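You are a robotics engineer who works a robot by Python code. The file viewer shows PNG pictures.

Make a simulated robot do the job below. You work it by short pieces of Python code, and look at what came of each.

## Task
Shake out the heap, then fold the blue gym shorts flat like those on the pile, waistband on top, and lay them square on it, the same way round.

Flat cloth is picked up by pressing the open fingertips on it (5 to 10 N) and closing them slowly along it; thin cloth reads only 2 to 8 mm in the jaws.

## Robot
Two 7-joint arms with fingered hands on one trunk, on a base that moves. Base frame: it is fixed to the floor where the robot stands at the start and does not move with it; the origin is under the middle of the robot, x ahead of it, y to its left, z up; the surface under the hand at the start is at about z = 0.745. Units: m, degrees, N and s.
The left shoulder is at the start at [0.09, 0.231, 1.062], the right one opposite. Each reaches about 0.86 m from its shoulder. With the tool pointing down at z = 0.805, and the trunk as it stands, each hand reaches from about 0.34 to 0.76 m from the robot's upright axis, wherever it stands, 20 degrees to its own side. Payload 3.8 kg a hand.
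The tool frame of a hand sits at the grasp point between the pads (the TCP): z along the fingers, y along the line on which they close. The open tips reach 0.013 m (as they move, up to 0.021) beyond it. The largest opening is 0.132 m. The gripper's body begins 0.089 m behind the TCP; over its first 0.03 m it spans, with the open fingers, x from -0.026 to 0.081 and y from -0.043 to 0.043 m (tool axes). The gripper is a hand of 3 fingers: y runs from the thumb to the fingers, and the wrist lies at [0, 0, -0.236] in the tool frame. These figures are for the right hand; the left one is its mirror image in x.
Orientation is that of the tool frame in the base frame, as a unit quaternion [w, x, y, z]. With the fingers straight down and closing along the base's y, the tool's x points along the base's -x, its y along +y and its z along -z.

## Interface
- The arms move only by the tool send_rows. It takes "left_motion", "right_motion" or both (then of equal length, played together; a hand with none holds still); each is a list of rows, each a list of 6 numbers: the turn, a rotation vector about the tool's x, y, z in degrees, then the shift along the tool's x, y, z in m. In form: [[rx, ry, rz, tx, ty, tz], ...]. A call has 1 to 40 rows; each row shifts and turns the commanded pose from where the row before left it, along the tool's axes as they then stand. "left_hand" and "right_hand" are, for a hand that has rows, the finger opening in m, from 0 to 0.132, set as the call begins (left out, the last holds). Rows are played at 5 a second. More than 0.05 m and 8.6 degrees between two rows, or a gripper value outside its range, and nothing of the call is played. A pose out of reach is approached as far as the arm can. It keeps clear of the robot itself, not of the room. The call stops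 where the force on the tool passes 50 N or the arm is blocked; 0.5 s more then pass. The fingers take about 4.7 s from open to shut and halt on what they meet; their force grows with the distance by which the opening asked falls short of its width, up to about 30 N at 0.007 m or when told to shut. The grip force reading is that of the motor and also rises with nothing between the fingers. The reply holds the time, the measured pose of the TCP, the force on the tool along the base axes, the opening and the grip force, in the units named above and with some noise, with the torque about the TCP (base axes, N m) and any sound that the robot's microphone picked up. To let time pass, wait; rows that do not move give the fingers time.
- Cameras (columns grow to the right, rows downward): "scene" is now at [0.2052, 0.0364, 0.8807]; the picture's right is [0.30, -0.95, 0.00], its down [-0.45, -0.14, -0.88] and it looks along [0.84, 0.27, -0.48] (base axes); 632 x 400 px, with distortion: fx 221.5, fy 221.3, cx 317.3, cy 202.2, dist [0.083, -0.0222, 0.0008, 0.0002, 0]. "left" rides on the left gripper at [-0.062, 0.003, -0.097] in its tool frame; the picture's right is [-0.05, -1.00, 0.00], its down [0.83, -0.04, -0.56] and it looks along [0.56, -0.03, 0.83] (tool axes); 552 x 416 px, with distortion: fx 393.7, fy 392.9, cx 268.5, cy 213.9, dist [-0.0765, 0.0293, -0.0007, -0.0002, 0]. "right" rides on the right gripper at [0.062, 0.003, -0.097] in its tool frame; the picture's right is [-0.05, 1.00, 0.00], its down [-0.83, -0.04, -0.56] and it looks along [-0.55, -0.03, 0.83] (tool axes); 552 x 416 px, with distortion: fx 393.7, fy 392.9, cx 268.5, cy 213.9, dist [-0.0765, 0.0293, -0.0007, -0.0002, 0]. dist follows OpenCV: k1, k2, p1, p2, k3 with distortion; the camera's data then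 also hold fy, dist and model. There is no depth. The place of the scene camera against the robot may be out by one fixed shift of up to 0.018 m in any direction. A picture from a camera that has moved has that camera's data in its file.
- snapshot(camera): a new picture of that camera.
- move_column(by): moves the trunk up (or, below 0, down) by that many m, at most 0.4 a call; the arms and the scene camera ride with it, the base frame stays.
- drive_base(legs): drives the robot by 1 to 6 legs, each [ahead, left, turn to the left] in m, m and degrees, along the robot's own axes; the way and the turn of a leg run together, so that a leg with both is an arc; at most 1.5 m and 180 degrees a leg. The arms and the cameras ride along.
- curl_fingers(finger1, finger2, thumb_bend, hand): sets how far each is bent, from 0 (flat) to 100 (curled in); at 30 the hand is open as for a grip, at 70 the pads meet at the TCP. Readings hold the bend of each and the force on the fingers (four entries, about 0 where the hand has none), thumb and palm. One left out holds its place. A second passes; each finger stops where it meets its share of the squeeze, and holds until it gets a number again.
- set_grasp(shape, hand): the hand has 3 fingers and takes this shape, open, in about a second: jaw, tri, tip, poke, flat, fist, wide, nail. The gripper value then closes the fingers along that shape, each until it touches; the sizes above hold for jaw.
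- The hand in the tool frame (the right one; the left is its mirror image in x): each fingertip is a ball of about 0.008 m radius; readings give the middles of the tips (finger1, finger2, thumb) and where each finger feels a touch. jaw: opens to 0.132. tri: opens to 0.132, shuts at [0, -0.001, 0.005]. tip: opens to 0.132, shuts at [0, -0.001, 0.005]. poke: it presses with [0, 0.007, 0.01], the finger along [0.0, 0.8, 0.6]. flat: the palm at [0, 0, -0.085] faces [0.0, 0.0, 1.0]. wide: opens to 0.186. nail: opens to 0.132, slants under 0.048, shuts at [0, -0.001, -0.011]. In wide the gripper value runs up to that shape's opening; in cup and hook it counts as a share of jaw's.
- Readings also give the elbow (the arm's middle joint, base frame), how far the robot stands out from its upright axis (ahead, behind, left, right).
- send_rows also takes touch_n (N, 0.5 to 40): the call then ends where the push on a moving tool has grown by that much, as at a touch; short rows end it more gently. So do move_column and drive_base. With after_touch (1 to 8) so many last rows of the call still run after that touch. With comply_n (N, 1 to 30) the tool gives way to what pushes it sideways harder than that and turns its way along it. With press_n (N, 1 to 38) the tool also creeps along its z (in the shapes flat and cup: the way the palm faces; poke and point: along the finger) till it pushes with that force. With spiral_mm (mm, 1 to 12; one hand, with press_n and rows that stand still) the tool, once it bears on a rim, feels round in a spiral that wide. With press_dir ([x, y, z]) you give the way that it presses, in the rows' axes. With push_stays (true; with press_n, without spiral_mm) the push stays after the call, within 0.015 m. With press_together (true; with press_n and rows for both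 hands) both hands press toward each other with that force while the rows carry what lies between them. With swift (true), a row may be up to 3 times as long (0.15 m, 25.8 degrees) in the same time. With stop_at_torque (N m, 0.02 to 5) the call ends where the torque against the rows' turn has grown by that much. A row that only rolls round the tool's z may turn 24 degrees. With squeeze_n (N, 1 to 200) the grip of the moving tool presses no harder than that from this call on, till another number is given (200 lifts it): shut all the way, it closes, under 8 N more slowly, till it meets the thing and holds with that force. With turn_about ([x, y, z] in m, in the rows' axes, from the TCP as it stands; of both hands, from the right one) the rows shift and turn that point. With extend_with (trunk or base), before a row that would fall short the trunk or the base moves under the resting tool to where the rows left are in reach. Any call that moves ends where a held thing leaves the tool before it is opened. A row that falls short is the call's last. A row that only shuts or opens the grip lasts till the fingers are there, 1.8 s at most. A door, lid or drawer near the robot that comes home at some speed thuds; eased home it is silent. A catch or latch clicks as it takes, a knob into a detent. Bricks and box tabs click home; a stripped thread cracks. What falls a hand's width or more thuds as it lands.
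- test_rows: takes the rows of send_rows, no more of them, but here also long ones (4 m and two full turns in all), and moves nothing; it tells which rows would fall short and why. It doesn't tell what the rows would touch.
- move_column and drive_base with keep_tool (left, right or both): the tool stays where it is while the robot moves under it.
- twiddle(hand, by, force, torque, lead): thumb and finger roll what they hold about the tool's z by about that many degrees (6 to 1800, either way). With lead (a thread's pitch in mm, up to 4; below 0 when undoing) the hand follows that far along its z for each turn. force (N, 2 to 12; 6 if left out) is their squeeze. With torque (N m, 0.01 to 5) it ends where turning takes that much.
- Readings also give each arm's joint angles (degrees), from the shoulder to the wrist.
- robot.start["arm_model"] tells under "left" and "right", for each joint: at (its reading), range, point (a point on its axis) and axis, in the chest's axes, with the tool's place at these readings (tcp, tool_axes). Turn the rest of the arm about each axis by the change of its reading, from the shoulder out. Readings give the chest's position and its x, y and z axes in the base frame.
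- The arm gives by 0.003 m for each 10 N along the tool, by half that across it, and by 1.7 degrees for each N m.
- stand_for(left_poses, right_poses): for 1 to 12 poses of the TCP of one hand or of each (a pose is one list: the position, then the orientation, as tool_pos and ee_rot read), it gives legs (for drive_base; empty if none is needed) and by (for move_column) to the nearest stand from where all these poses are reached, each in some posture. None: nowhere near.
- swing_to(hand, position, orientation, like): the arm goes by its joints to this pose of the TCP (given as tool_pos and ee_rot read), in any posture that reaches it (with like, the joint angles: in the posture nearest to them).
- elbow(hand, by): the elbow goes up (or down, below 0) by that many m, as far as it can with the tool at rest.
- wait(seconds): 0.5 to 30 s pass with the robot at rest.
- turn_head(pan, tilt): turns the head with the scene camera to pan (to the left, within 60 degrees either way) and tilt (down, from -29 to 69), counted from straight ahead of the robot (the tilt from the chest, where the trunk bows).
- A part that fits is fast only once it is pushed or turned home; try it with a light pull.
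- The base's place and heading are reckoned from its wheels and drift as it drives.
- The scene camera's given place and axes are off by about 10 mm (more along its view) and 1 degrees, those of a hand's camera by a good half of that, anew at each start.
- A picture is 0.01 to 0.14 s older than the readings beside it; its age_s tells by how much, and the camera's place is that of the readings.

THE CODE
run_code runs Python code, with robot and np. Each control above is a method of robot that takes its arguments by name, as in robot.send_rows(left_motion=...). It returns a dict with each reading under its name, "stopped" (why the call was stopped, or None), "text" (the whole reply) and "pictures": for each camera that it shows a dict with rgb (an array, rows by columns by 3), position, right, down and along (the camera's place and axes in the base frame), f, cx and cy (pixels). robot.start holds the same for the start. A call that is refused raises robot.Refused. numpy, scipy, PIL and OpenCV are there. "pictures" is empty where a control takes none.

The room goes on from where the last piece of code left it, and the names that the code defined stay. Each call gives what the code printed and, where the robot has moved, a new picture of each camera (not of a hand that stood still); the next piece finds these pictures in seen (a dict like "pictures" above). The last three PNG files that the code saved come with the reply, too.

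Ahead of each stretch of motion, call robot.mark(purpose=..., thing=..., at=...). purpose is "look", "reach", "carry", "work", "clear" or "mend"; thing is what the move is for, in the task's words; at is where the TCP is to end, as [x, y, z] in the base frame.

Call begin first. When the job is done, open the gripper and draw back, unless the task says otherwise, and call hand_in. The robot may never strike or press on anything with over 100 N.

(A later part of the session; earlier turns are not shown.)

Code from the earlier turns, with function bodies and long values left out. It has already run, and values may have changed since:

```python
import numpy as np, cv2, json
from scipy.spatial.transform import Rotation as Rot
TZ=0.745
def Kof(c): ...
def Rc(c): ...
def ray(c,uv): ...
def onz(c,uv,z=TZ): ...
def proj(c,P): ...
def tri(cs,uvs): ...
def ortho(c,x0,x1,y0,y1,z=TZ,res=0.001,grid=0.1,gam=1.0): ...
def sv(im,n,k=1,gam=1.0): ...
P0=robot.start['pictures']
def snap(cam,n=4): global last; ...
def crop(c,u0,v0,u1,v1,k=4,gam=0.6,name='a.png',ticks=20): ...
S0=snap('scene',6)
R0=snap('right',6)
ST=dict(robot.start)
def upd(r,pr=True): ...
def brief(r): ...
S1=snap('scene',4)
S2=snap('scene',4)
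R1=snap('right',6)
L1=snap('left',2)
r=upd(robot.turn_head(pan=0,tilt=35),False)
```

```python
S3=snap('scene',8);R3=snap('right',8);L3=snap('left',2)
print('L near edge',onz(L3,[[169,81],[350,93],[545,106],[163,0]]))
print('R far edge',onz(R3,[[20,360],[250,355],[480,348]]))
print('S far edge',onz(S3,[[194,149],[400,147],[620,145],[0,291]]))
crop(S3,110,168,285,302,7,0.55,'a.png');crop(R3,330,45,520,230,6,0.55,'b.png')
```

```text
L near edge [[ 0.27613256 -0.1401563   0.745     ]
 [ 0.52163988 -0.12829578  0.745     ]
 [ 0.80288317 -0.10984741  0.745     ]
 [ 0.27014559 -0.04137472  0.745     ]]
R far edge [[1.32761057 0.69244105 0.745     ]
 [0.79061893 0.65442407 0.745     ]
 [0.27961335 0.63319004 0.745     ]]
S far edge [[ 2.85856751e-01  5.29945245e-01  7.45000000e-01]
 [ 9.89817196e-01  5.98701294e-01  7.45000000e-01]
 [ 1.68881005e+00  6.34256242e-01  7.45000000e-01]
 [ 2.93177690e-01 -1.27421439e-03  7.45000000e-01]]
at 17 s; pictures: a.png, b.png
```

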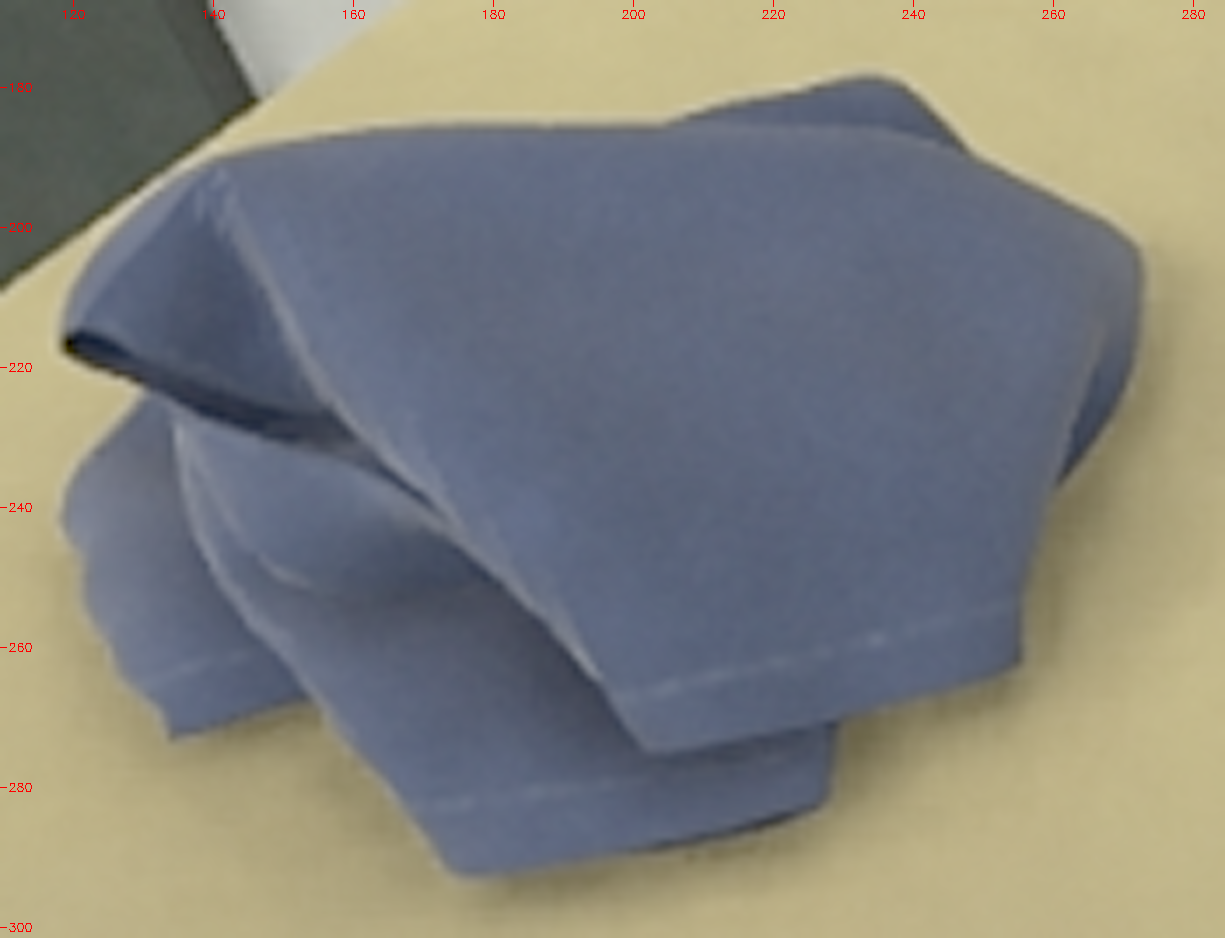

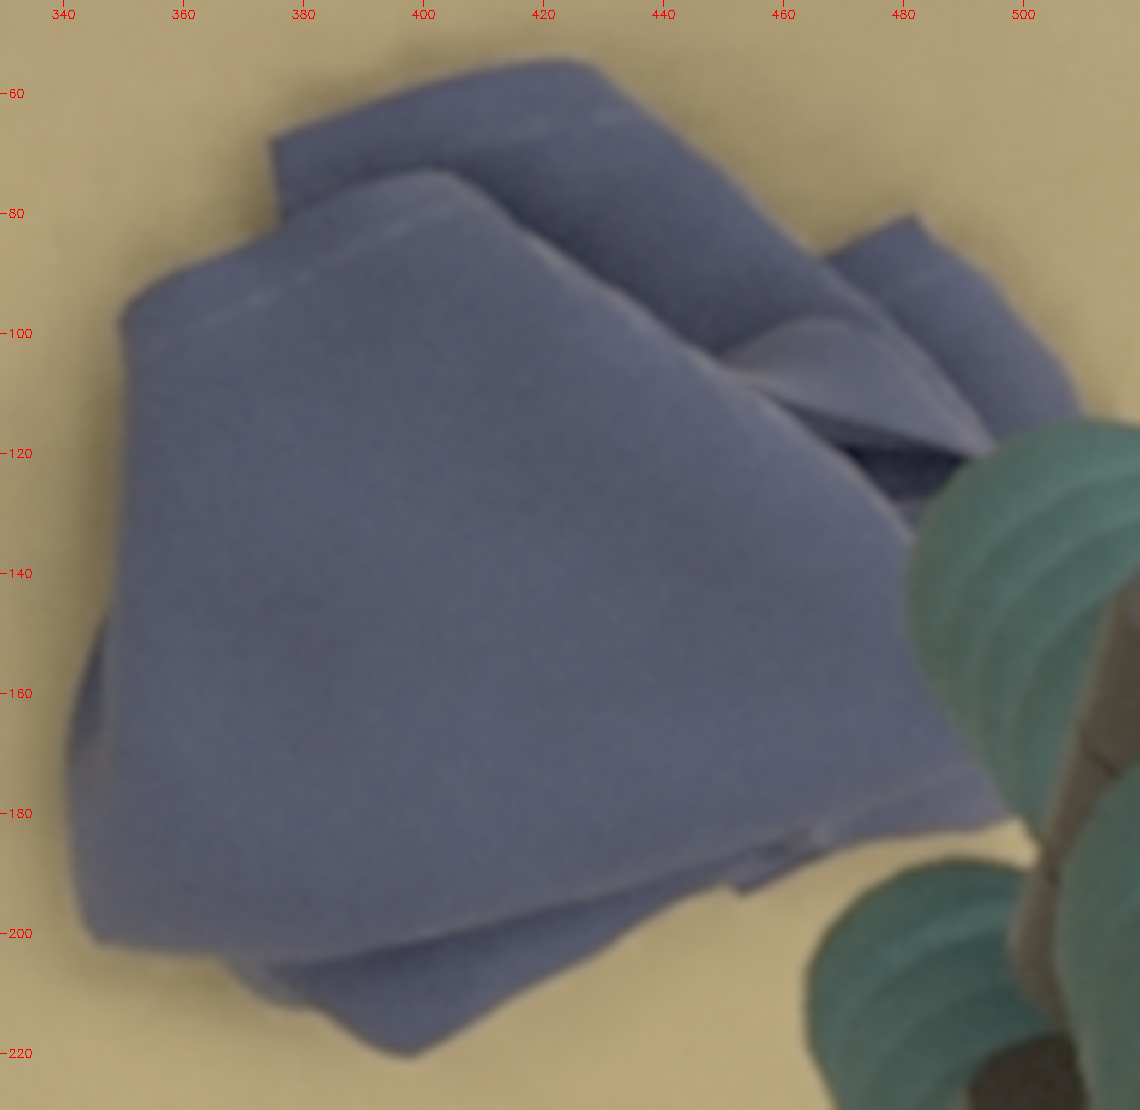

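```python
robot.mark(purpose='look',thing='the pile',at=[0.751,-0.024,1.189])
r=upd(robot.turn_head(pan=-35,tilt=28),False)
S4=snap('scene',12)
print(S4['position'],S4['along'])
uv=proj(S4,[[1.62,0.27,0.76]])[0];print(uv)
u,v=int(uv[0]),int(uv[1])
crop(S4,u-65,v-45,u+65,v+30,11,0.6,'a.png')
```

```text
[ 0.8196 -0.187   1.0523] [ 0.459   0.7534 -0.4708]
[436.19481364 169.76556045]
at 19 s; pictures: scene, a.png
```

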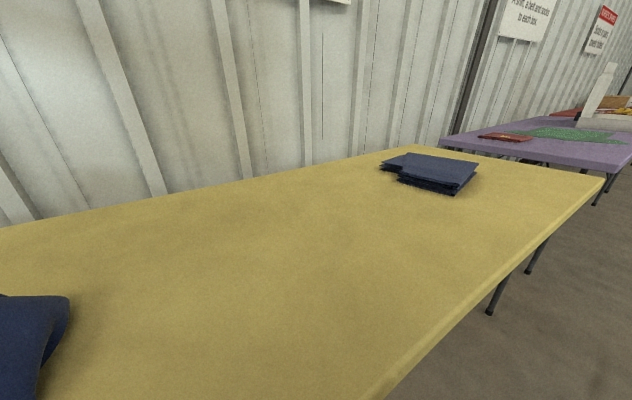

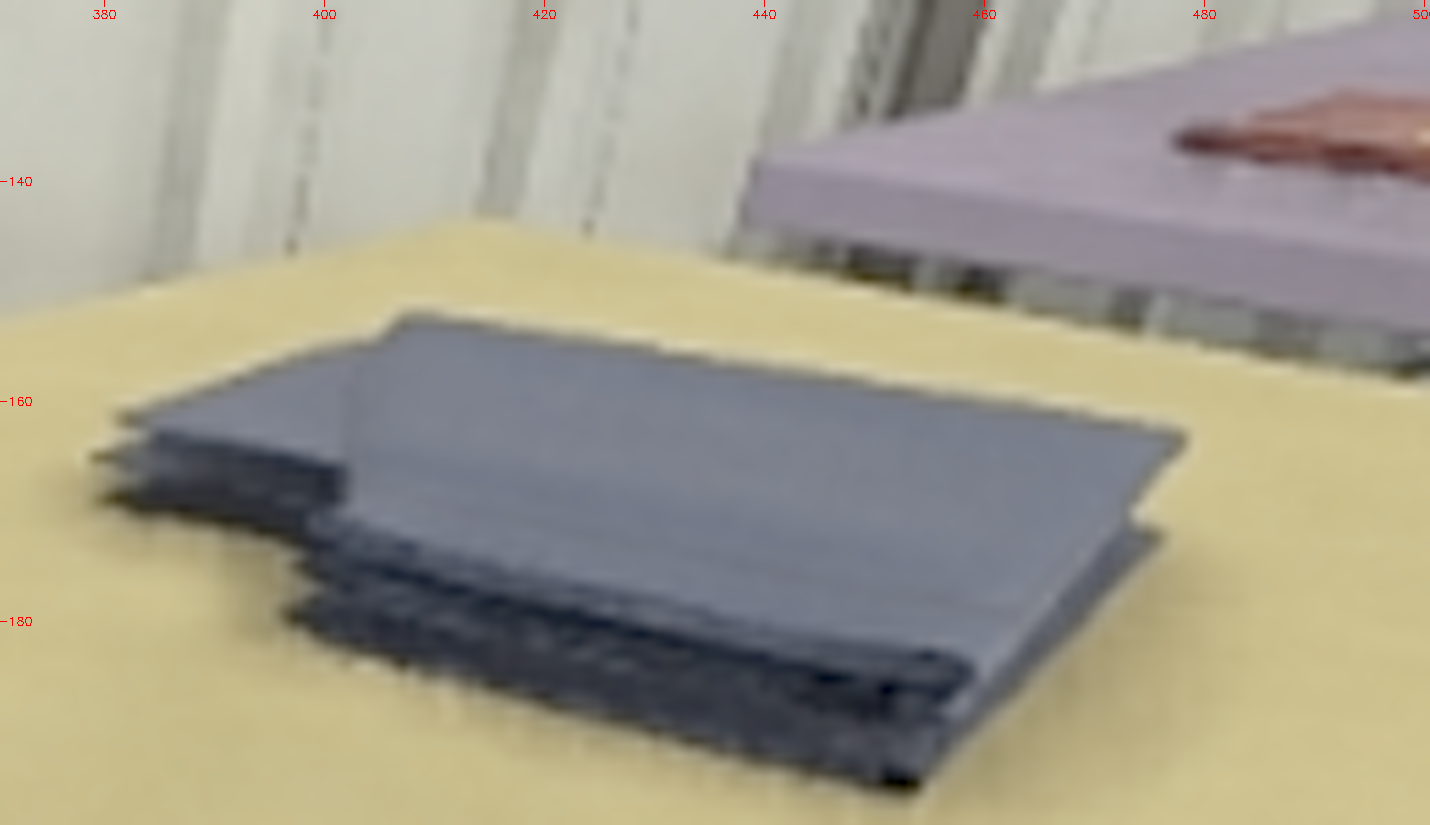

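```python
from scipy.optimize import least_squares
from scipy import ndimage as ndi
def yscore(c):
    im=c.get('f32',c['rgb']).astype(np.float32)
    return ((im[...,0]+im[...,1])/2-im[...,2])/(im.sum(2)/3+10)
def edgepts(c,th=0.42):
    y=cv2.GaussianBlur(yscore(c),(0,0),0.8)
    m=(y>th).astype(np.uint8)
    n,lab,st,_=cv2.connectedComponentsWithStats(m);m=(lab==1+np.argmax(st[1:,4])).astype(np.uint8)
    cs,_=cv2.findContours(m,cv2.RETR_EXTERNAL,cv2.CHAIN_APPROX_NONE);p=max(cs,key=len)[:,0].astype(float)
    H,W=m.shape;p=p[(p[:,0]>3)&(p[:,0]<W-4)&(p[:,1]>3)&(p[:,1]<H-4)]
    gy,gx=np.gradient(y);i,j=p[:,1].astype(int),p[:,0].astype(int);g=np.c_[gx[i,j],gy[i,j]];g2=(g**2).sum(1)+1e-9
    p=p-g*np.clip((y[i,j]-th)/g2,-1.5/np.sqrt(g2),1.5/np.sqrt(g2))[:,None]
    return p[::4]
views=[('scene',S0,0),('scene',S1,0),('scene',S2,0),('scene',S3,1),('scene',S4,1),('right',R0,0),('right',R1,0),('right',R3,1),('left',P0['left'],0),('left',L1,0),('left',L3,1)]
for n,c,k in views:
    y=yscore(c);print(n,np.round(np.percentile(y,[5,25,50,75,95]),2))
def corr(c,w,t):
    R=Rc(c);R2=Rot.from_rotvec(w).as_matrix()@R
    d=dict(c);d['right'],d['down'],d['along']=R2;d['position']=np.array(c['position'])+R.T@t;return d
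def odo(c,o):
    Rz=Rot.from_euler('z',o[2]).as_matrix();p0=np.array([0.7655,-0.4,0]);d=dict(c)
    for k in('right','down','along'):d[k]=Rz@c[k]
    d['position']=Rz@(c['position']-p0)+p0+[o[0],o[1],0];return d
def unpack(x):
    return dict(tab=x[:6],scene=x[6:12],right=x[12:18],left=x[18:24],odo=x[24:27])
def tabc(t):
    u=np.array([np.cos(t[2]),np.sin(t[2]),0]);v=np.array([-u[1],u[0],0]);o=np.array([t[0],t[1],t[5]])
    return [o,o+u*t[3],o+u*t[3]+v*t[4],o+v*t[4]]
def camx(n,c,k,X):
    d=corr(c,X[n][:3],X[n][3:]);return odo(d,X['odo']) if k==0 else d
EP=[edgepts(c) for n,c,k in views]
def eres(d,p,C):
    r=ray(d,p);out=[]
    for e in range(4):
        a,b=C[e],C[(e+1)%4];nn=np.cross(a-d['position'],b-d['position']);nn/=np.linalg.norm(nn)
        out.append(r@nn*d['f'])
    return np.array(out).T
x0=np.zeros(27);x0[:6]=[0.276,-0.142,np.radians(3.3),1.83,0.76,0.745];x0[6]=np.radians(-1.0)*0
sig=np.r_[0.05,0.05,0.1,0.2,0.05,0.004,[0.02]*3,[0.012]*3,[0.01]*3,[0.005]*3,[0.01]*3,[0.005]*3,0.01,0.01,0.01]
x=x0.copy()
for it,th in enumerate([14,8,4,2.5,2]):
    X=unpack(x);C=tabc(X['tab']);A=[]
    for (n,c,k),p in zip(views,EP):
        d=camx(n,c,k,X);E=np.abs(eres(d,p,C))
        for e in range(4):
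            a,b=C[e],C[(e+1)%4]
            if np.cross(b-a,d['position']-a)[2]<0: E[:,e]=1e3
        e=E.argmin(1);ok=E.min(1)<th;A.append((p[ok],e[ok]))
    def f(x):
        X=unpack(x);C=tabc(X['tab']);R=[]
        for (n,c,k),(p,e) in zip(views,A):
            if len(p):R.append(eres(camx(n,c,k,X),p,C)[np.arange(len(p)),e]/2.5)
        return np.r_[np.concatenate(R),(x-x0)/sig]
    so=least_squares(f,x,loss='soft_l1',x_scale=sig);x=so.x
    print(th,[len(a[0]) for a in A],np.std(so.fun[:-27])*2.5)
X=unpack(x)
for k,v in X.items():print(k,np.round(v,4))
```

```text
scene [-0.14  0.1   0.22  0.44  0.46]
scene [-0.15  0.09  0.18  0.45  0.47]
scene [0.04 0.16 0.18 0.21 0.46]
scene [0.   0.08 0.44 0.46 0.47]
scene [-0.01  0.09  0.2   0.46  0.47]
right [-0.32  0.15  0.25  0.5   0.51]
right [-0.28  0.22  0.26  0.5   0.52]
right [-0.32  0.18  0.51  0.52  0.52]
left [-0.13  0.11  0.21  0.47  0.5 ]
left [-0.11  0.1   0.19  0.25  0.49]
left [-0.07  0.18  0.21  0.23  0.48]
14 [179, 155, 85, 160, 163, 102, 102, 126, 140, 151, 113] 1.5581920609682032
8 [194, 156, 85, 160, 162, 102, 102, 124, 134, 151, 113] 1.3392479505292776
4 [163, 153, 84, 154, 160, 102, 102, 120, 130, 151, 113] 0.7203525850592278
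2.5 [147, 152, 83, 152, 159, 102, 102, 119, 119, 144, 113] 0.41926693325408093
2 [140, 152, 82, 151, 156, 102, 102, 119, 116, 144, 113] 0.3261445940044091
tab [ 0.2824 -0.1355  0.0522  1.8429  0.755   0.7445]
scene [-0.0289  0.0013 -0.0037  0.0002 -0.0002 -0.0081]
right [-0.0035 -0.0098 -0.0044  0.0051 -0.0015 -0.0013]
left [-0.0051 -0.003  -0.0034  0.0045  0.0009  0.0009]
odo [ 0.0031 -0.0028 -0.0052]
at 19 s; pictures: none, as the robot has not moved
```

```python
CAL={k:X[k].copy() for k in('scene','right','left')}
TH=X['tab'][2];TO=np.array([X['tab'][0],X['tab'][1],0.]);RT=Rot.from_euler('z',TH).as_matrix()
def b2t(p): return (np.array(p,float)-TO)@RT
def t2b(p): return np.array(p,float)@RT.T+TO
def camT(n,c,old=False):
    d=corr(c,CAL[n][:3],CAL[n][3:])
    if old:d=odo(d,X['odo'])
    for k in('right','down','along'):d[k]=RT.T@d[k]
    d['position']=b2t(d['position']);return d
def look(n,k=4): return camT(n,snap(n,k))
def top(c,u0,u1,v0,v1,z=TZ,res=0.001,grid=0.05,gam=0.6):
    us=np.arange(u0,u1,res);vs=np.arange(v1,v0,-res);U,V=np.meshgrid(us,vs)
    uv=proj(c,np.c_[U.ravel(),V.ravel(),np.full(U.size,z)]).astype(np.float32)
    im=cv2.remap(c.get('f32',c['rgb']).astype(np.float32),uv[:,0].reshape(U.shape),uv[:,1].reshape(U.shape),cv2.INTER_CUBIC)
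    im=np.ascontiguousarray((255*np.clip(im/255.,0,1)**gam).astype(np.uint8))
    if grid:
        ov=im.copy()
        for a in np.arange(np.ceil(u0/grid)*grid,u1,grid):
            r=int(round((a-u0)/res));cv2.line(ov,(r,0),(r,im.shape[0]),(255,255,255),1)
        for a in np.arange(np.ceil(v0/grid)*grid,v1,grid):
            r=int(round((v1-a)/res));cv2.line(ov,(0,r),(im.shape[1],r),(255,255,255),1)
        im=cv2.addWeighted(im,0.82,ov,0.18,0)
        for a in np.arange(np.ceil(u0/grid)*grid,u1,grid):
            cv2.putText(im,'%.2f'%a,(int(round((a-u0)/res))-14,12),0,0.4,(255,0,0),1)
        for a in np.arange(np.ceil(v0/grid)*grid,v1,grid):
            cv2.putText(im,'%.2f'%a,(2,int(round((v1-a)/res))+4),0,0.4,(255,0,0),1)
    return im
s0,s1,r0,r1=camT('scene',S0,1),camT('scene',S1,1),camT('right',R0,1),camT('right',R1,1)
s3,s4,r3=camT('scene',S3),camT('scene',S4),camT('right',R3)
np.set_printoptions(precision=4,suppress=True,linewidth=160)
print('robot',b2t([0.7655,-0.4003,0]))
for nm,a,b in [('fold near',[478,163],[361.5,131.7]),('fold far',[407,152],[321,131.8]),('waist near',[459,183.5],[368,140.5]),('waist far',[401.5,169.5],[334,141])]:
    print(nm,tri([s4,s1],[a,b]))
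print('bottom',onz(s4,[[454,195],[396,179.5],[379.5,169]]))
print('heap flap L',tri([s3,r3,r1],[[202,275],[403,73],[306,153]]),'R',tri([s3,r3,r1],[[255,262],[350,97],[323,186]]))
print('2nd',tri([s3,r3,r1],[[175,292],[425,55],[292,130]]),tri([s3,r3,r1],[[228,282],[375,68],[303,174]]))
print('3rd',tri([s3,r3,r1],[[134,273],[482,80],[312,71]]))
sv(top(s4,1.15,1.7,0.1,0.6,0.785,0.0006),'a.png')
sv(np.hstack([top(r1,0.05,0.42,0.13,0.5,0.77,0.0005),top(r3,0.05,0.42,0.13,0.5,0.77,0.0005)]),'b.png')
```

```text
robot [ 0.4686 -0.2897  0.    ]
fold near (array([1.504 , 0.2681, 0.8029]), [0.0016, 0.0016])
fold far (array([1.4465, 0.5296, 0.8035]), [0.0013, 0.0013])
waist near (array([1.265 , 0.2125, 0.7942]), [0.0027, 0.0027])
waist far (array([1.2468, 0.4045, 0.7901]), [0.0002, 0.0002])
bottom [[1.2791 0.2213 0.745 ]
 [1.248  0.4214 0.745 ]
 [1.298  0.5487 0.745 ]]
heap flap L (array([0.2875, 0.159 , 0.7587]), [0.0034, 0.0028, 0.0014]) R (array([0.3551, 0.1884, 0.7493]), [0.0018, 0.0038, 0.0052])
2nd (array([0.2551, 0.1405, 0.7451]), [0.0048, 0.0041, 0.0028]) (array([0.3254, 0.1529, 0.7503]), [0.0023, 0.0009, 0.0015])
3rd (array([0.1731, 0.1744, 0.7482]), [0.0035, 0.0019, 0.0025])
at 19 s; pictures: a.png, b.png
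```

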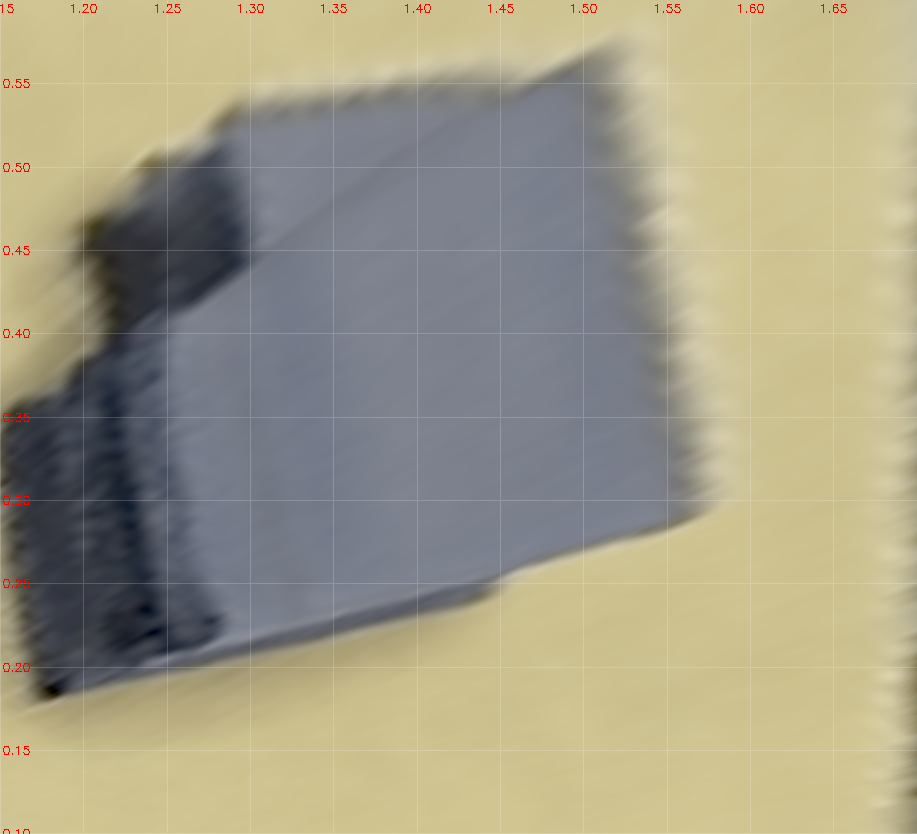

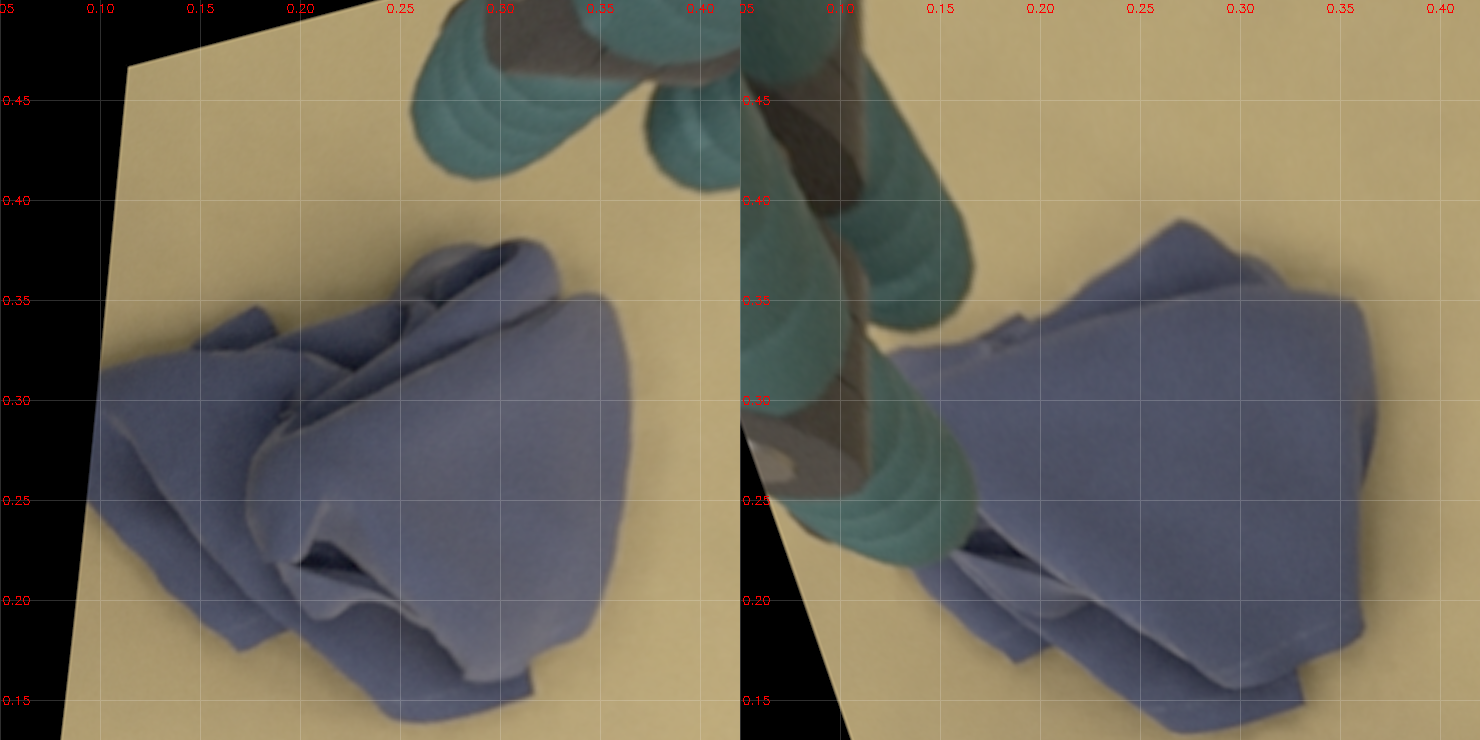

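```python
from scipy.interpolate import CubicSpline, PchipInterpolator
from scipy.spatial.transform import Slerp, RotationSpline
AM=robot.start['arm_model']
def q2R(q): return Rot.from_quat([q[1],q[2],q[3],q[0]]).as_matrix()
def R2q(R): q=Rot.from_matrix(R).as_quat();return [float(q[3]),float(q[0]),float(q[1]),float(q[2])]
def pose(h): return b2t(ST[h+'_tool_pos']),RT.T@q2R(ST[h+'_ee_rot'])
def nrm(v): v=np.array(v,float);return v/np.linalg.norm(v)
def ori(z,y):
    z=nrm(z);y=np.array(y,float);y=nrm(y-z*(y@z));return np.c_[np.cross(y,z),y,z]
def chest():
    return b2t(ST['chest position']),RT.T@np.array(ST['chest axes']).T
def fk(h,q,ch=None):
    m=AM[h];R=np.eye(3);t=np.zeros(3);pts=[]
    for i in range(7):
        a=nrm(m['axis'][i]);p=np.array(m['point'][i]);pts.append(R@p+t)
        Ri=cv2.Rodrigues(a*np.radians(q[i]-m['at'][i]))[0]
        t=R@(p-Ri@p)+t;R=R@Ri
    cp,cR=ch or chest()
    return cR@(R@np.array(m['tcp'])+t)+cp,cR@R@np.array(m['tool_axes']).T,np.array(pts)@cR.T+cp
def ik(h,p,R,q0=None,ch=None,w=0.0004):
    q0=np.array(ST[h+'_joint angles'] if q0 is None else q0,float);rg=np.array(AM[h]['range']);ch=ch or chest()
    mid=rg.mean(1);half=(rg[:,1]-rg[:,0])/2
    def f(q):
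        a,b,_=fk(h,q,ch);return np.r_[(a-p)*10,cv2.Rodrigues(b.T@R)[0].ravel()*2,(q-q0)*w*0.3,0.03*((q-mid)/half)**7]
    so=least_squares(f,np.clip(q0,rg[:,0]+1.1,rg[:,1]-1.1),bounds=(rg[:,0]+1,rg[:,1]-1),max_nfev=60)
    return so.x,np.linalg.norm(so.fun[:3])/10,np.degrees(np.linalg.norm(so.fun[3:6])/2)
def path(h,wps,v=0.04,w=7.5,n=None,start=None,ease=True):
    """wps: list of (p,R); smooth path from the present pose"""
    p0,R0_=start or pose(h);Ps=[p0];Rs=[R0_]
    for p,R in wps: Ps.append(np.array(p,float));Rs.append(Rs[-1] if R is None else R)
    Ps=np.array(Ps);Rr=Rot.from_matrix(np.array(Rs))
    d=np.maximum(np.maximum(np.linalg.norm(np.diff(Ps,axis=0),axis=1)/v,np.degrees((Rr[:-1].inv()*Rr[1:]).magnitude())/w),1e-3)
    s=np.r_[0,np.cumsum(d)];pi=PchipInterpolator(s,Ps);sl=Slerp(s,Rr)
    ss=np.linspace(0,s[-1],400);PP=pi(ss);RR=sl(ss)
    c=np.r_[0,np.cumsum(np.maximum(np.linalg.norm(np.diff(PP,axis=0),axis=1)/v,np.degrees((RR[:-1].inv()*RR[1:]).magnitude())/w)+1e-9)]
    N=n or int(np.ceil(c[-1]))+(2 if ease and c[-1]>1.5 else 0)
    wt=np.ones(N)
    if ease and N>=4: wt[0]=wt[-1]=0.35;wt[1]=wt[-2]=0.75
    t=np.clip(np.interp(np.cumsum(wt)/wt.sum()*c[-1],c,ss),0,s[-1])
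    return [(pi(a),sl(a).as_matrix()) for a in t]
def torows(h,ps,start=None):
    p,R=start or pose(h);rows=[]
    for p2,R2 in ps:
        rows.append([float(a) for a in np.r_[np.degrees(Rot.from_matrix(R.T@R2).as_rotvec()),R.T@(p2-p)]]);p,R=p2,R2
    return rows
def plan(L=None,Rr=None,v=0.04,w=7.5,ease=True):
    W={h:x for h,x in(('left',L),('right',Rr)) if x is not None}
    n=max(len(path(h,x,v,w,ease=ease)) for h,x in W.items())
    return {h:path(h,x,v,w,n=n,ease=ease) for h,x in W.items()}
def test(pl):
    r=robot.test_rows(**{h+'_motion':torows(h,p) for h,p in pl.items()});print(r['text'])
def play(pl,lo=None,ro=None,hold=0,pr=True,**kw):
    rows={h:torows(h,p)+[[0]*6]*hold for h,p in pl.items()};n=len(next(iter(rows.values())))
    for i in range(0,n,40):
        a={h+'_motion':x[i:i+40] for h,x in rows.items()}
        if lo is not None:a['left_hand']=lo
        if ro is not None:a['right_hand']=ro
        r=upd(robot.send_rows(**a,**kw),False)
        if r['stopped']:break
    if pr:rep(r)
    return r
def rep(r):
    ex=[l for l in r['text'].split('\n') if l.split(':')[0] not in ST or l.split(':')[0] not in robot.start]
    print('t',r.get('time_s'),'stopped',r['stopped'],ex)
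    for h in('left','right'):
        p,R=pose(h);print(' ',h,p,'z',np.round(R[:,2],2),'y',np.round(R[:,1],2),'F',np.round(RT.T@ST[h+'_contact_force'],1),'open',ST[h+'_opening'],'gf',ST[h+'_gripper_force'],'J',ST[h+'_joint angles'])
def mark(purpose,thing,p): robot.mark(purpose=purpose,thing=thing,at=[float(a) for a in t2b(p)])
for h in('left','right'):
    a,b,pts=fk(h,ST[h+'_joint angles']);print(a,pose(h)[0],np.round(b.T@pose(h)[1],2).diagonal());print(pts)
print(pose('left'))
for tilt in(0,15,25,35):
    t=np.radians(tilt)
    for p in([0.18,0.40,0.93],[0.18,0.345,0.755]):
        print(tilt,p,*ik('left',np.array(p),ori([0,np.sin(t),-np.cos(t)],[-1,0,0])))
crop(R0,465,50,515,125,12,0.55,'a.png',10);crop(S1,238,270,275,320,16,0.55,'b.png',10)
```

```text
[0.123  0.0844 1.1805] [0.1229 0.0843 1.1814] [1. 1. 1.]
[[ 0.2932 -0.2845  1.1785]
 [ 0.2303 -0.2624  1.196 ]
 [ 0.1432 -0.2276  1.2199]
 [-0.0471 -0.124   1.2895]
 [-0.0078 -0.0459  1.3374]
 [ 0.1236  0.086   1.4169]
 [ 0.1235  0.0856  1.3619]]
[0.474  0.0871 1.1885] [0.4743 0.0872 1.1888] [1. 1. 1.]
[[ 0.641  -0.2803  1.1785]
 [ 0.7016 -0.2571  1.2019]
 [ 0.7225 -0.1669  1.2298]
 [ 0.7442  0.0465  1.3062]
 [ 0.6607  0.0781  1.3504]
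 [ 0.4727  0.0866  1.4249]
 [ 0.473   0.0868  1.3699]]
(array([0.1229, 0.0843, 1.1814]), array([[ 0.0087, -1.    , -0.0015],
       [-1.    , -0.0087, -0.0042],
       [ 0.0042,  0.0015, -1.    ]]))
0 [0.18, 0.4, 0.93] [ 91.8691  27.0708 -69.7319  10.9573 -93.5266  81.6503 -88.577 ] 0.017694212819851403 5.928996151254255
0 [0.18, 0.345, 0.755] [ 77.8583  22.9217 -81.7785  11.3095 -82.3833  67.9056 -88.3256] 0.008691502448778986 2.743475706609729
15 [0.18, 0.4, 0.93] [ 87.2868  40.1359 -72.1255  38.8538 -94.4482  72.0489 -73.6942] 1.1092323773203613e-05 0.003043250982641521
15 [0.18, 0.345, 0.755] [  70.404    40.3956  -74.5326   49.7677 -102.5642   56.2103  -64.2152] 6.518419834896099e-06 0.0007154735225283474
25 [0.18, 0.4, 0.93] [  81.1365   49.0371  -68.0635   59.7189 -105.3024   64.1554  -60.6971] 4.6056648081824586e-06 0.0
25 [0.18, 0.345, 0.755] [  67.341    46.8218  -76.8922   64.1329 -115.0835   46.6641  -49.2025] 3.4653809558518445e-06 0.0014464518115815748
35 [0.18, 0.4, 0.93] [  78.4186   55.1141  -71.1808   72.8199 -114.7782   54.2151  -48.2283] 2.7850911151693467e-06 0.001267984654936156
35 [0.18, 0.345, 0.755] [  64.7764   50.5309  -79.7626   73.1049 -133.1609   39.1835  -31.2823] 7.287718679814196e-06 0.007277934448148753
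at 19 s; pictures: a.png, b.png
```

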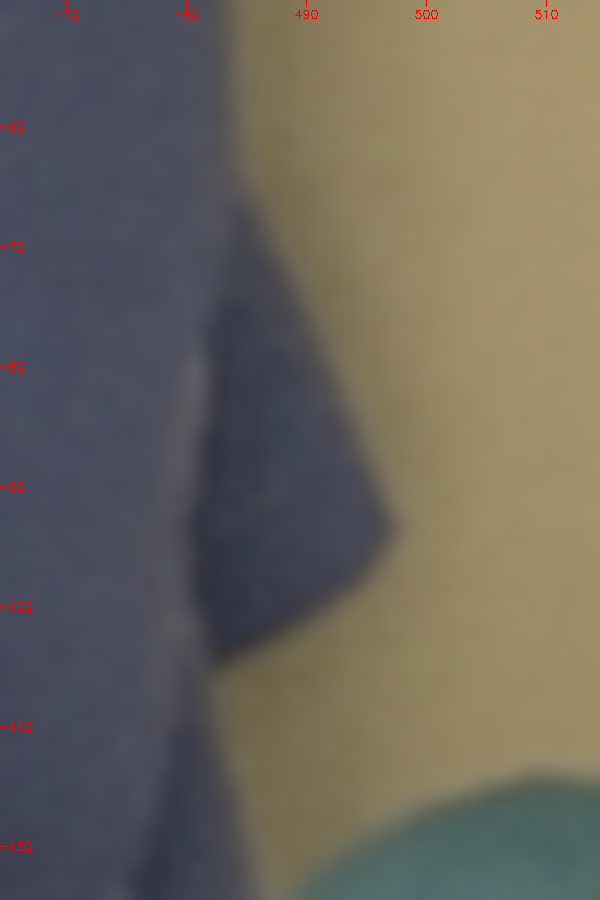

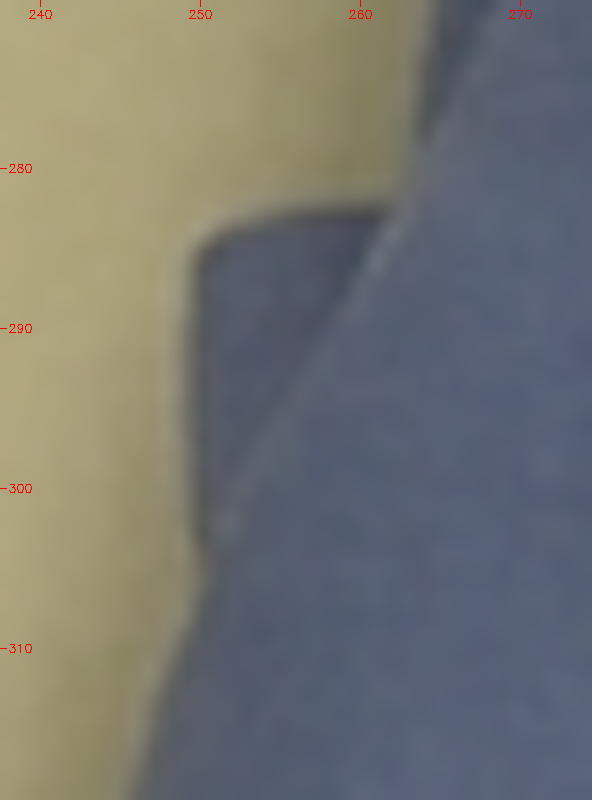

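```python
t=np.radians(14)
Rg=ori([0,np.sin(t),-np.cos(t)],[-1,0,0])
pl=plan(L=[([0.165,0.30,1.02],Rg),([0.175,0.365,0.89],Rg)])
test(pl)
mark('reach','waistband corner of the blue gym shorts',[0.175,0.365,0.89])
r=play(pl,lo=0.09)
r=upd(robot.turn_head(pan=15,tilt=25),False)
l5=look('left',8)
crop(l5,0,0,552,416,2.5,0.55,'a.png')
```

```text
every row is in reach
left fingertips at the last pose, as now bent (base frame): [[0.363, 0.247, 0.888], [0.364, 0.224, 0.882], [0.513, 0.243, 0.886]]
t 21.7 stopped None ["left joints allow a turn about the tool's z of: [100.0, -240.0]"]
  left [0.1747 0.365  0.89  ] z [ 0.    0.24 -0.97] y [-1.  0. -0.] F [-0.1 -0.1  0. ] open 0.0888 gf 0.0 J [79.4, 46.4, -67.0, 54.7, -100.9, 72.0, -65.8]
  right [0.4741 0.0871 1.1891] z [ 0.01  0.   -1.  ] y [-1.   -0.   -0.01] F [ 0.1  0.1 -0.1] open 0.1318 gf 0.1 J [110.4, 37.1, -53.7, 93.3, 109.3, -112.0, -2.7]
at 23 s; pictures: scene, left, a.png
```

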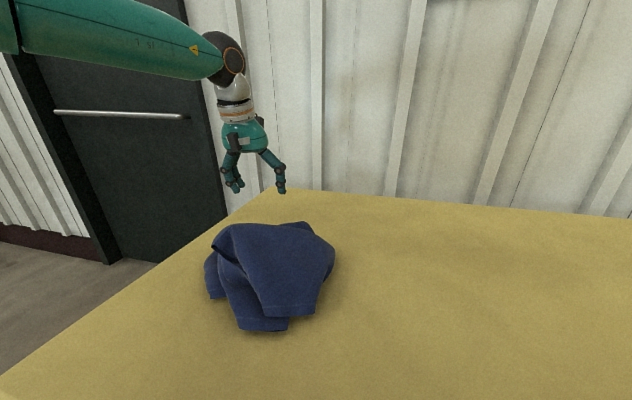

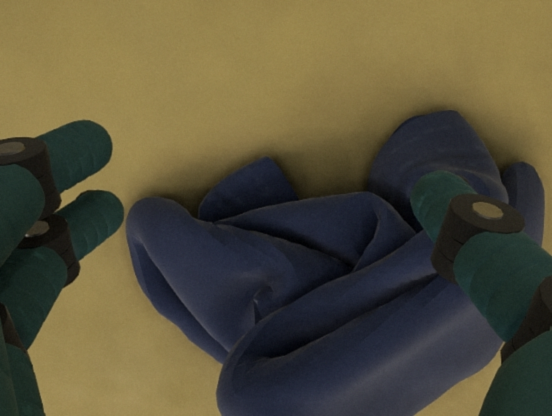

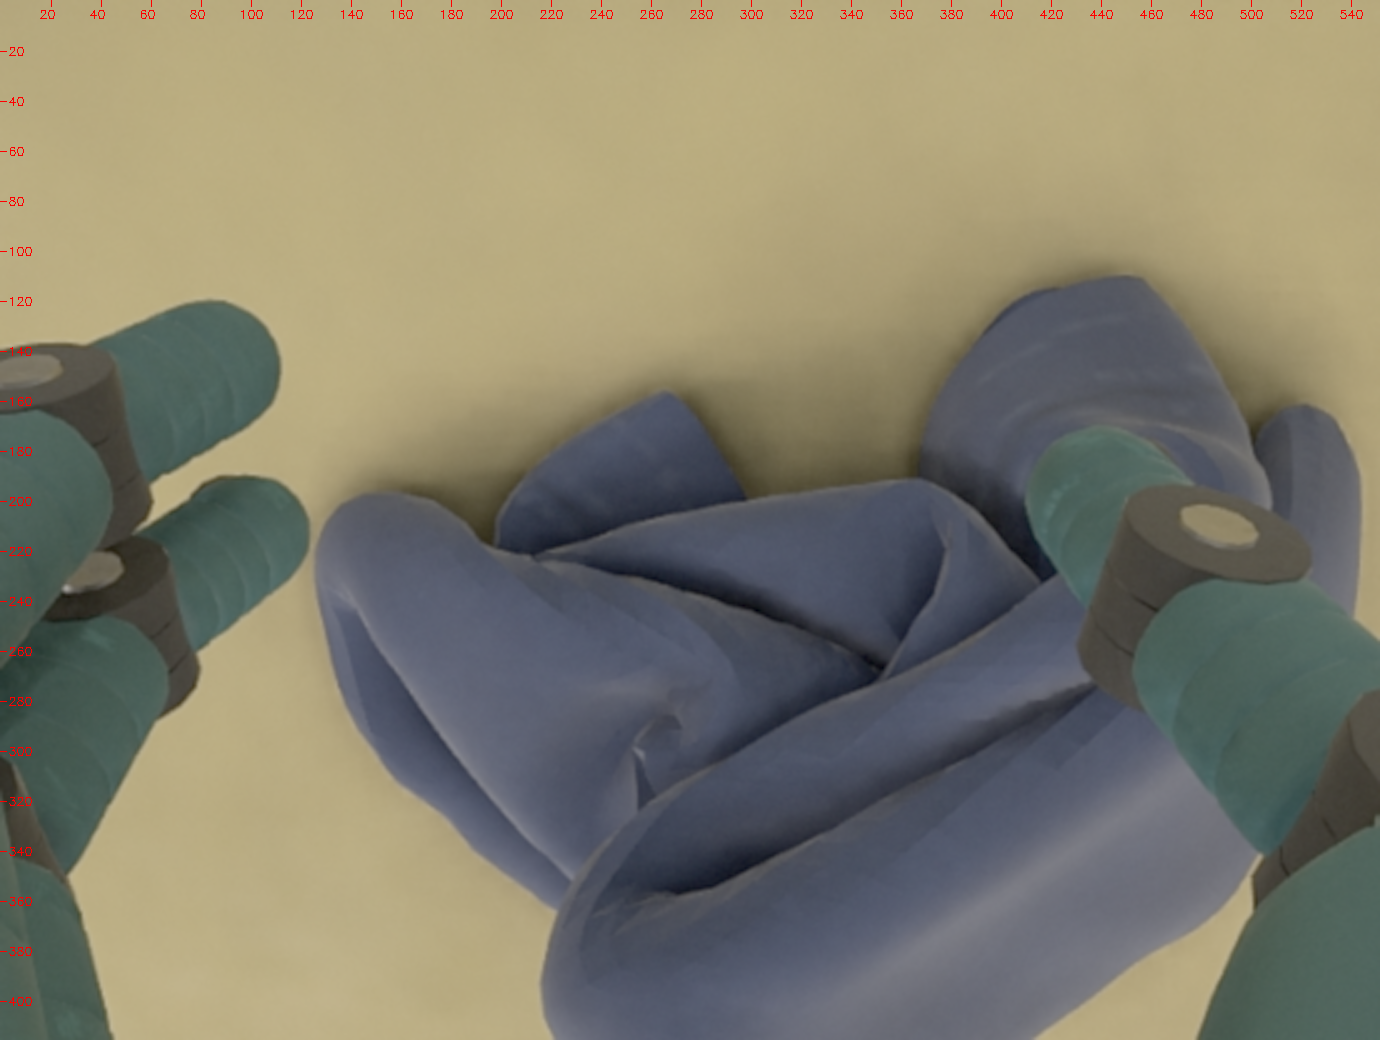

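```python
l5=look('left',16)
def enh(c,u0,v0,u1,v1,k=5,name='a.png',s=6,g=4,ticks=20):
    im=c['f32'];L=np.log(im.mean(2)+4);m=(yscore(c)<0.0).astype(np.float32)
    lo=cv2.GaussianBlur(L*m,(0,0),s)/(cv2.GaussianBlur(m,(0,0),s)+1e-4)
    d=np.clip(0.5+g*(L-lo),0,1)*255
    e=dict(c);e['f32']=np.where(m[...,None]>0,np.repeat(d[...,None],3,2),im)
    return crop(e,u0,v0,u1,v1,k,1.0,name,ticks)
enh(l5,180,95,552,260,4,'a.png',g=3)
crop(l5,180,95,552,260,4,0.5,'b.png')
print(tri([l5,r1,r0],[[266,157],[446,64],[497,93]]))
print(tri([l5,r3],[[455,111],[398,220]]))
print(onz(l5,[[266,157],[199,212],[297,198],[455,111],[415,116],[368,188]],0.75))
```

```text
(array([0.1812, 0.3536, 0.7553]), [0.0007, 0.0005, 0.0011])
(array([0.2785, 0.385 , 0.7833]), [0.0064, 0.0064])
[[0.1819 0.3523 0.75  ]
 [0.1388 0.313  0.75  ]
 [0.2038 0.3257 0.75  ]
 [0.2998 0.3877 0.75  ]
 [0.2744 0.383  0.75  ]
 [0.2504 0.3347 0.75  ]]
at 23 s; pictures: a.png, b.png
```

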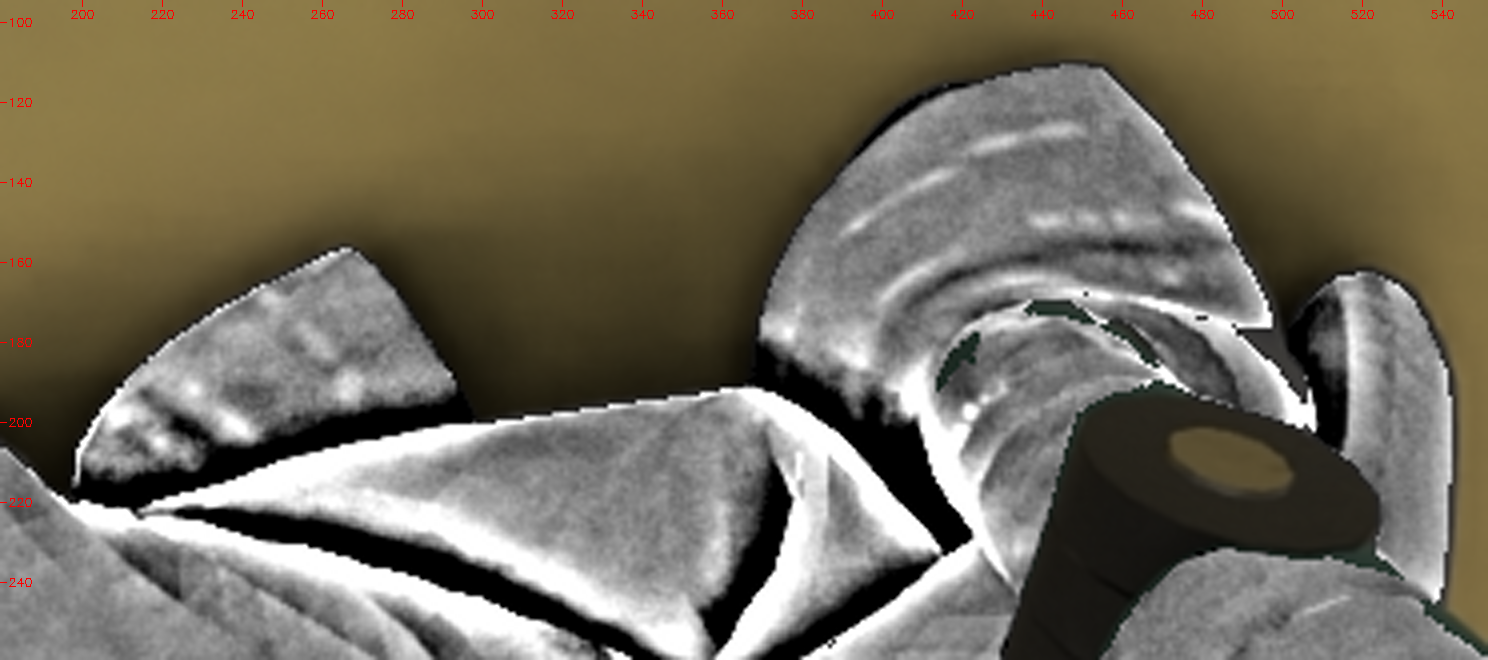

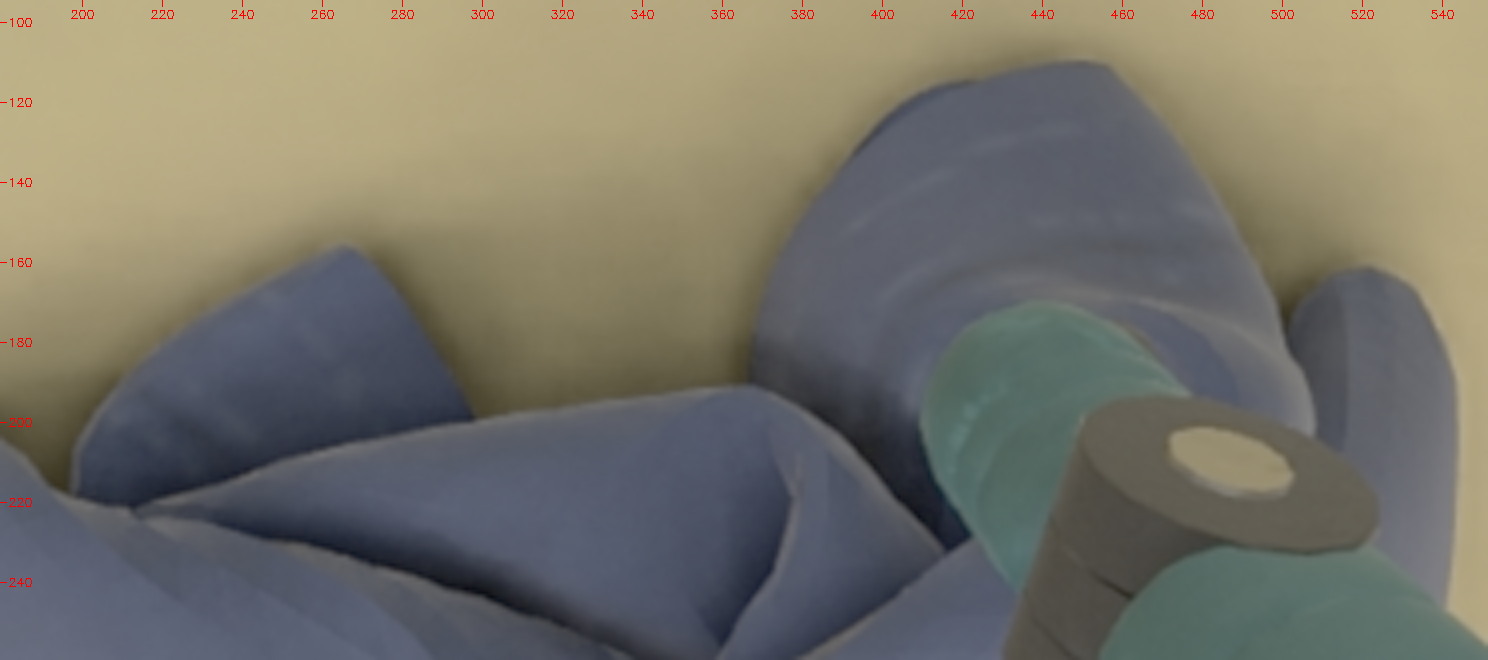

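```python
def epi(cA,uvA,cB,zs=(0.75,0.76,0.77,0.78,0.79,0.80,0.82)):
    return [(z,onz(cA,[uvA],z)[0][:2].round(3).tolist(),proj(cB,onz(cA,[uvA],z))[0].round(0).tolist()) for z in zs]
for nm,uv in [('apex',[367,192]),('junc',[215,222]),('mid',[297,199]),('cone',[155,197]),('bump',[455,111]),('bump2',[400,125])]:
    print(nm);print(' r1',epi(l5,uv,r1));print(' s1',[e[2] for e in epi(l5,uv,s1)])
sv(np.hstack([top(l5,0.06,0.36,0.22,0.42,0.755,0.0004,0.02),top(r1,0.06,0.36,0.22,0.42,0.755,0.0004,0.02)]),'a.png')
```

```text
apex
 r1 [(0.75, [0.25, 0.332], [424.0, 114.0]), (0.76, [0.247, 0.335], [429.0, 114.0]), (0.77, [0.244, 0.338], [433.0, 114.0]), (0.78, [0.241, 0.34], [438.0, 115.0]), (0.79, [0.238, 0.343], [443.0, 115.0]), (0.8, [0.235, 0.346], [449.0, 115.0]), (0.82, [0.23, 0.351], [460.0, 116.0])]
 s1 [[277.0, 266.0], [274.0, 263.0], [272.0, 260.0], [269.0, 256.0], [266.0, 253.0], [264.0, 249.0], [258.0, 241.0]]
junc
 r1 [(0.75, [0.15, 0.306], [411.0, 41.0]), (0.76, [0.151, 0.31], [416.0, 43.0]), (0.77, [0.152, 0.314], [422.0, 46.0]), (0.78, [0.153, 0.318], [428.0, 48.0]), (0.79, [0.154, 0.322], [434.0, 50.0]), (0.8, [0.155, 0.325], [440.0, 52.0]), (0.82, [0.157, 0.333], [453.0, 57.0])]
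 s1 [[265.0, 316.0], [262.0, 310.0], [259.0, 304.0], [257.0, 298.0], [254.0, 292.0], [251.0, 286.0], [245.0, 273.0]]
mid
 r1 [(0.75, [0.204, 0.325], [422.0, 82.0]), (0.76, [0.203, 0.328], [427.0, 83.0]), (0.77, [0.202, 0.331], [432.0, 84.0]), (0.78, [0.201, 0.334], [437.0, 85.0]), (0.79, [0.199, 0.337], [442.0, 86.0]), (0.8, [0.198, 0.34], [448.0, 87.0]), (0.82, [0.196, 0.346], [460.0, 90.0])]
 s1 [[269.0, 285.0], [267.0, 281.0], [264.0, 277.0], [262.0, 273.0], [259.0, 268.0], [256.0, 264.0], [251.0, 254.0]]
cone
 r1 [(0.75, [0.11, 0.322], [426.0, 6.0]), (0.76, [0.112, 0.326], [431.0, 9.0]), (0.77, [0.115, 0.329], [437.0, 13.0]), (0.78, [0.118, 0.332], [442.0, 16.0]), (0.79, [0.12, 0.335], [448.0, 19.0]), (0.8, [0.123, 0.338], [454.0, 22.0]), (0.82, [0.129, 0.345], [466.0, 30.0])]
 s1 [[240.0, 340.0], [238.0, 333.0], [236.0, 325.0], [234.0, 318.0], [232.0, 310.0], [230.0, 303.0], [225.0, 288.0]]
bump
 r1 [(0.75, [0.3, 0.388], [458.0, 142.0]), (0.76, [0.295, 0.388], [462.0, 142.0]), (0.77, [0.29, 0.389], [465.0, 141.0]), (0.78, [0.285, 0.389], [469.0, 141.0]), (0.79, [0.28, 0.39], [473.0, 141.0]), (0.8, [0.275, 0.39], [478.0, 140.0]), (0.82, [0.265, 0.392], [487.0, 139.0])]
 s1 [[262.0, 246.0], [260.0, 244.0], [258.0, 241.0], [257.0, 239.0], [254.0, 236.0], [252.0, 233.0], [248.0, 227.0]]
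bump2
 r1 [(0.75, [0.266, 0.377], [454.0, 121.0]), (0.76, [0.262, 0.378], [458.0, 121.0]), (0.77, [0.259, 0.379], [462.0, 121.0]), (0.78, [0.255, 0.38], [466.0, 121.0]), (0.79, [0.251, 0.381], [470.0, 121.0]), (0.8, [0.248, 0.382], [475.0, 121.0]), (0.82, [0.241, 0.384], [484.0, 122.0])]
 s1 [[259.0, 257.0], [257.0, 254.0], [255.0, 251.0], [253.0, 248.0], [251.0, 245.0], [249.0, 242.0], [245.0, 235.0]]
at 23 s; pictures: a.png
```

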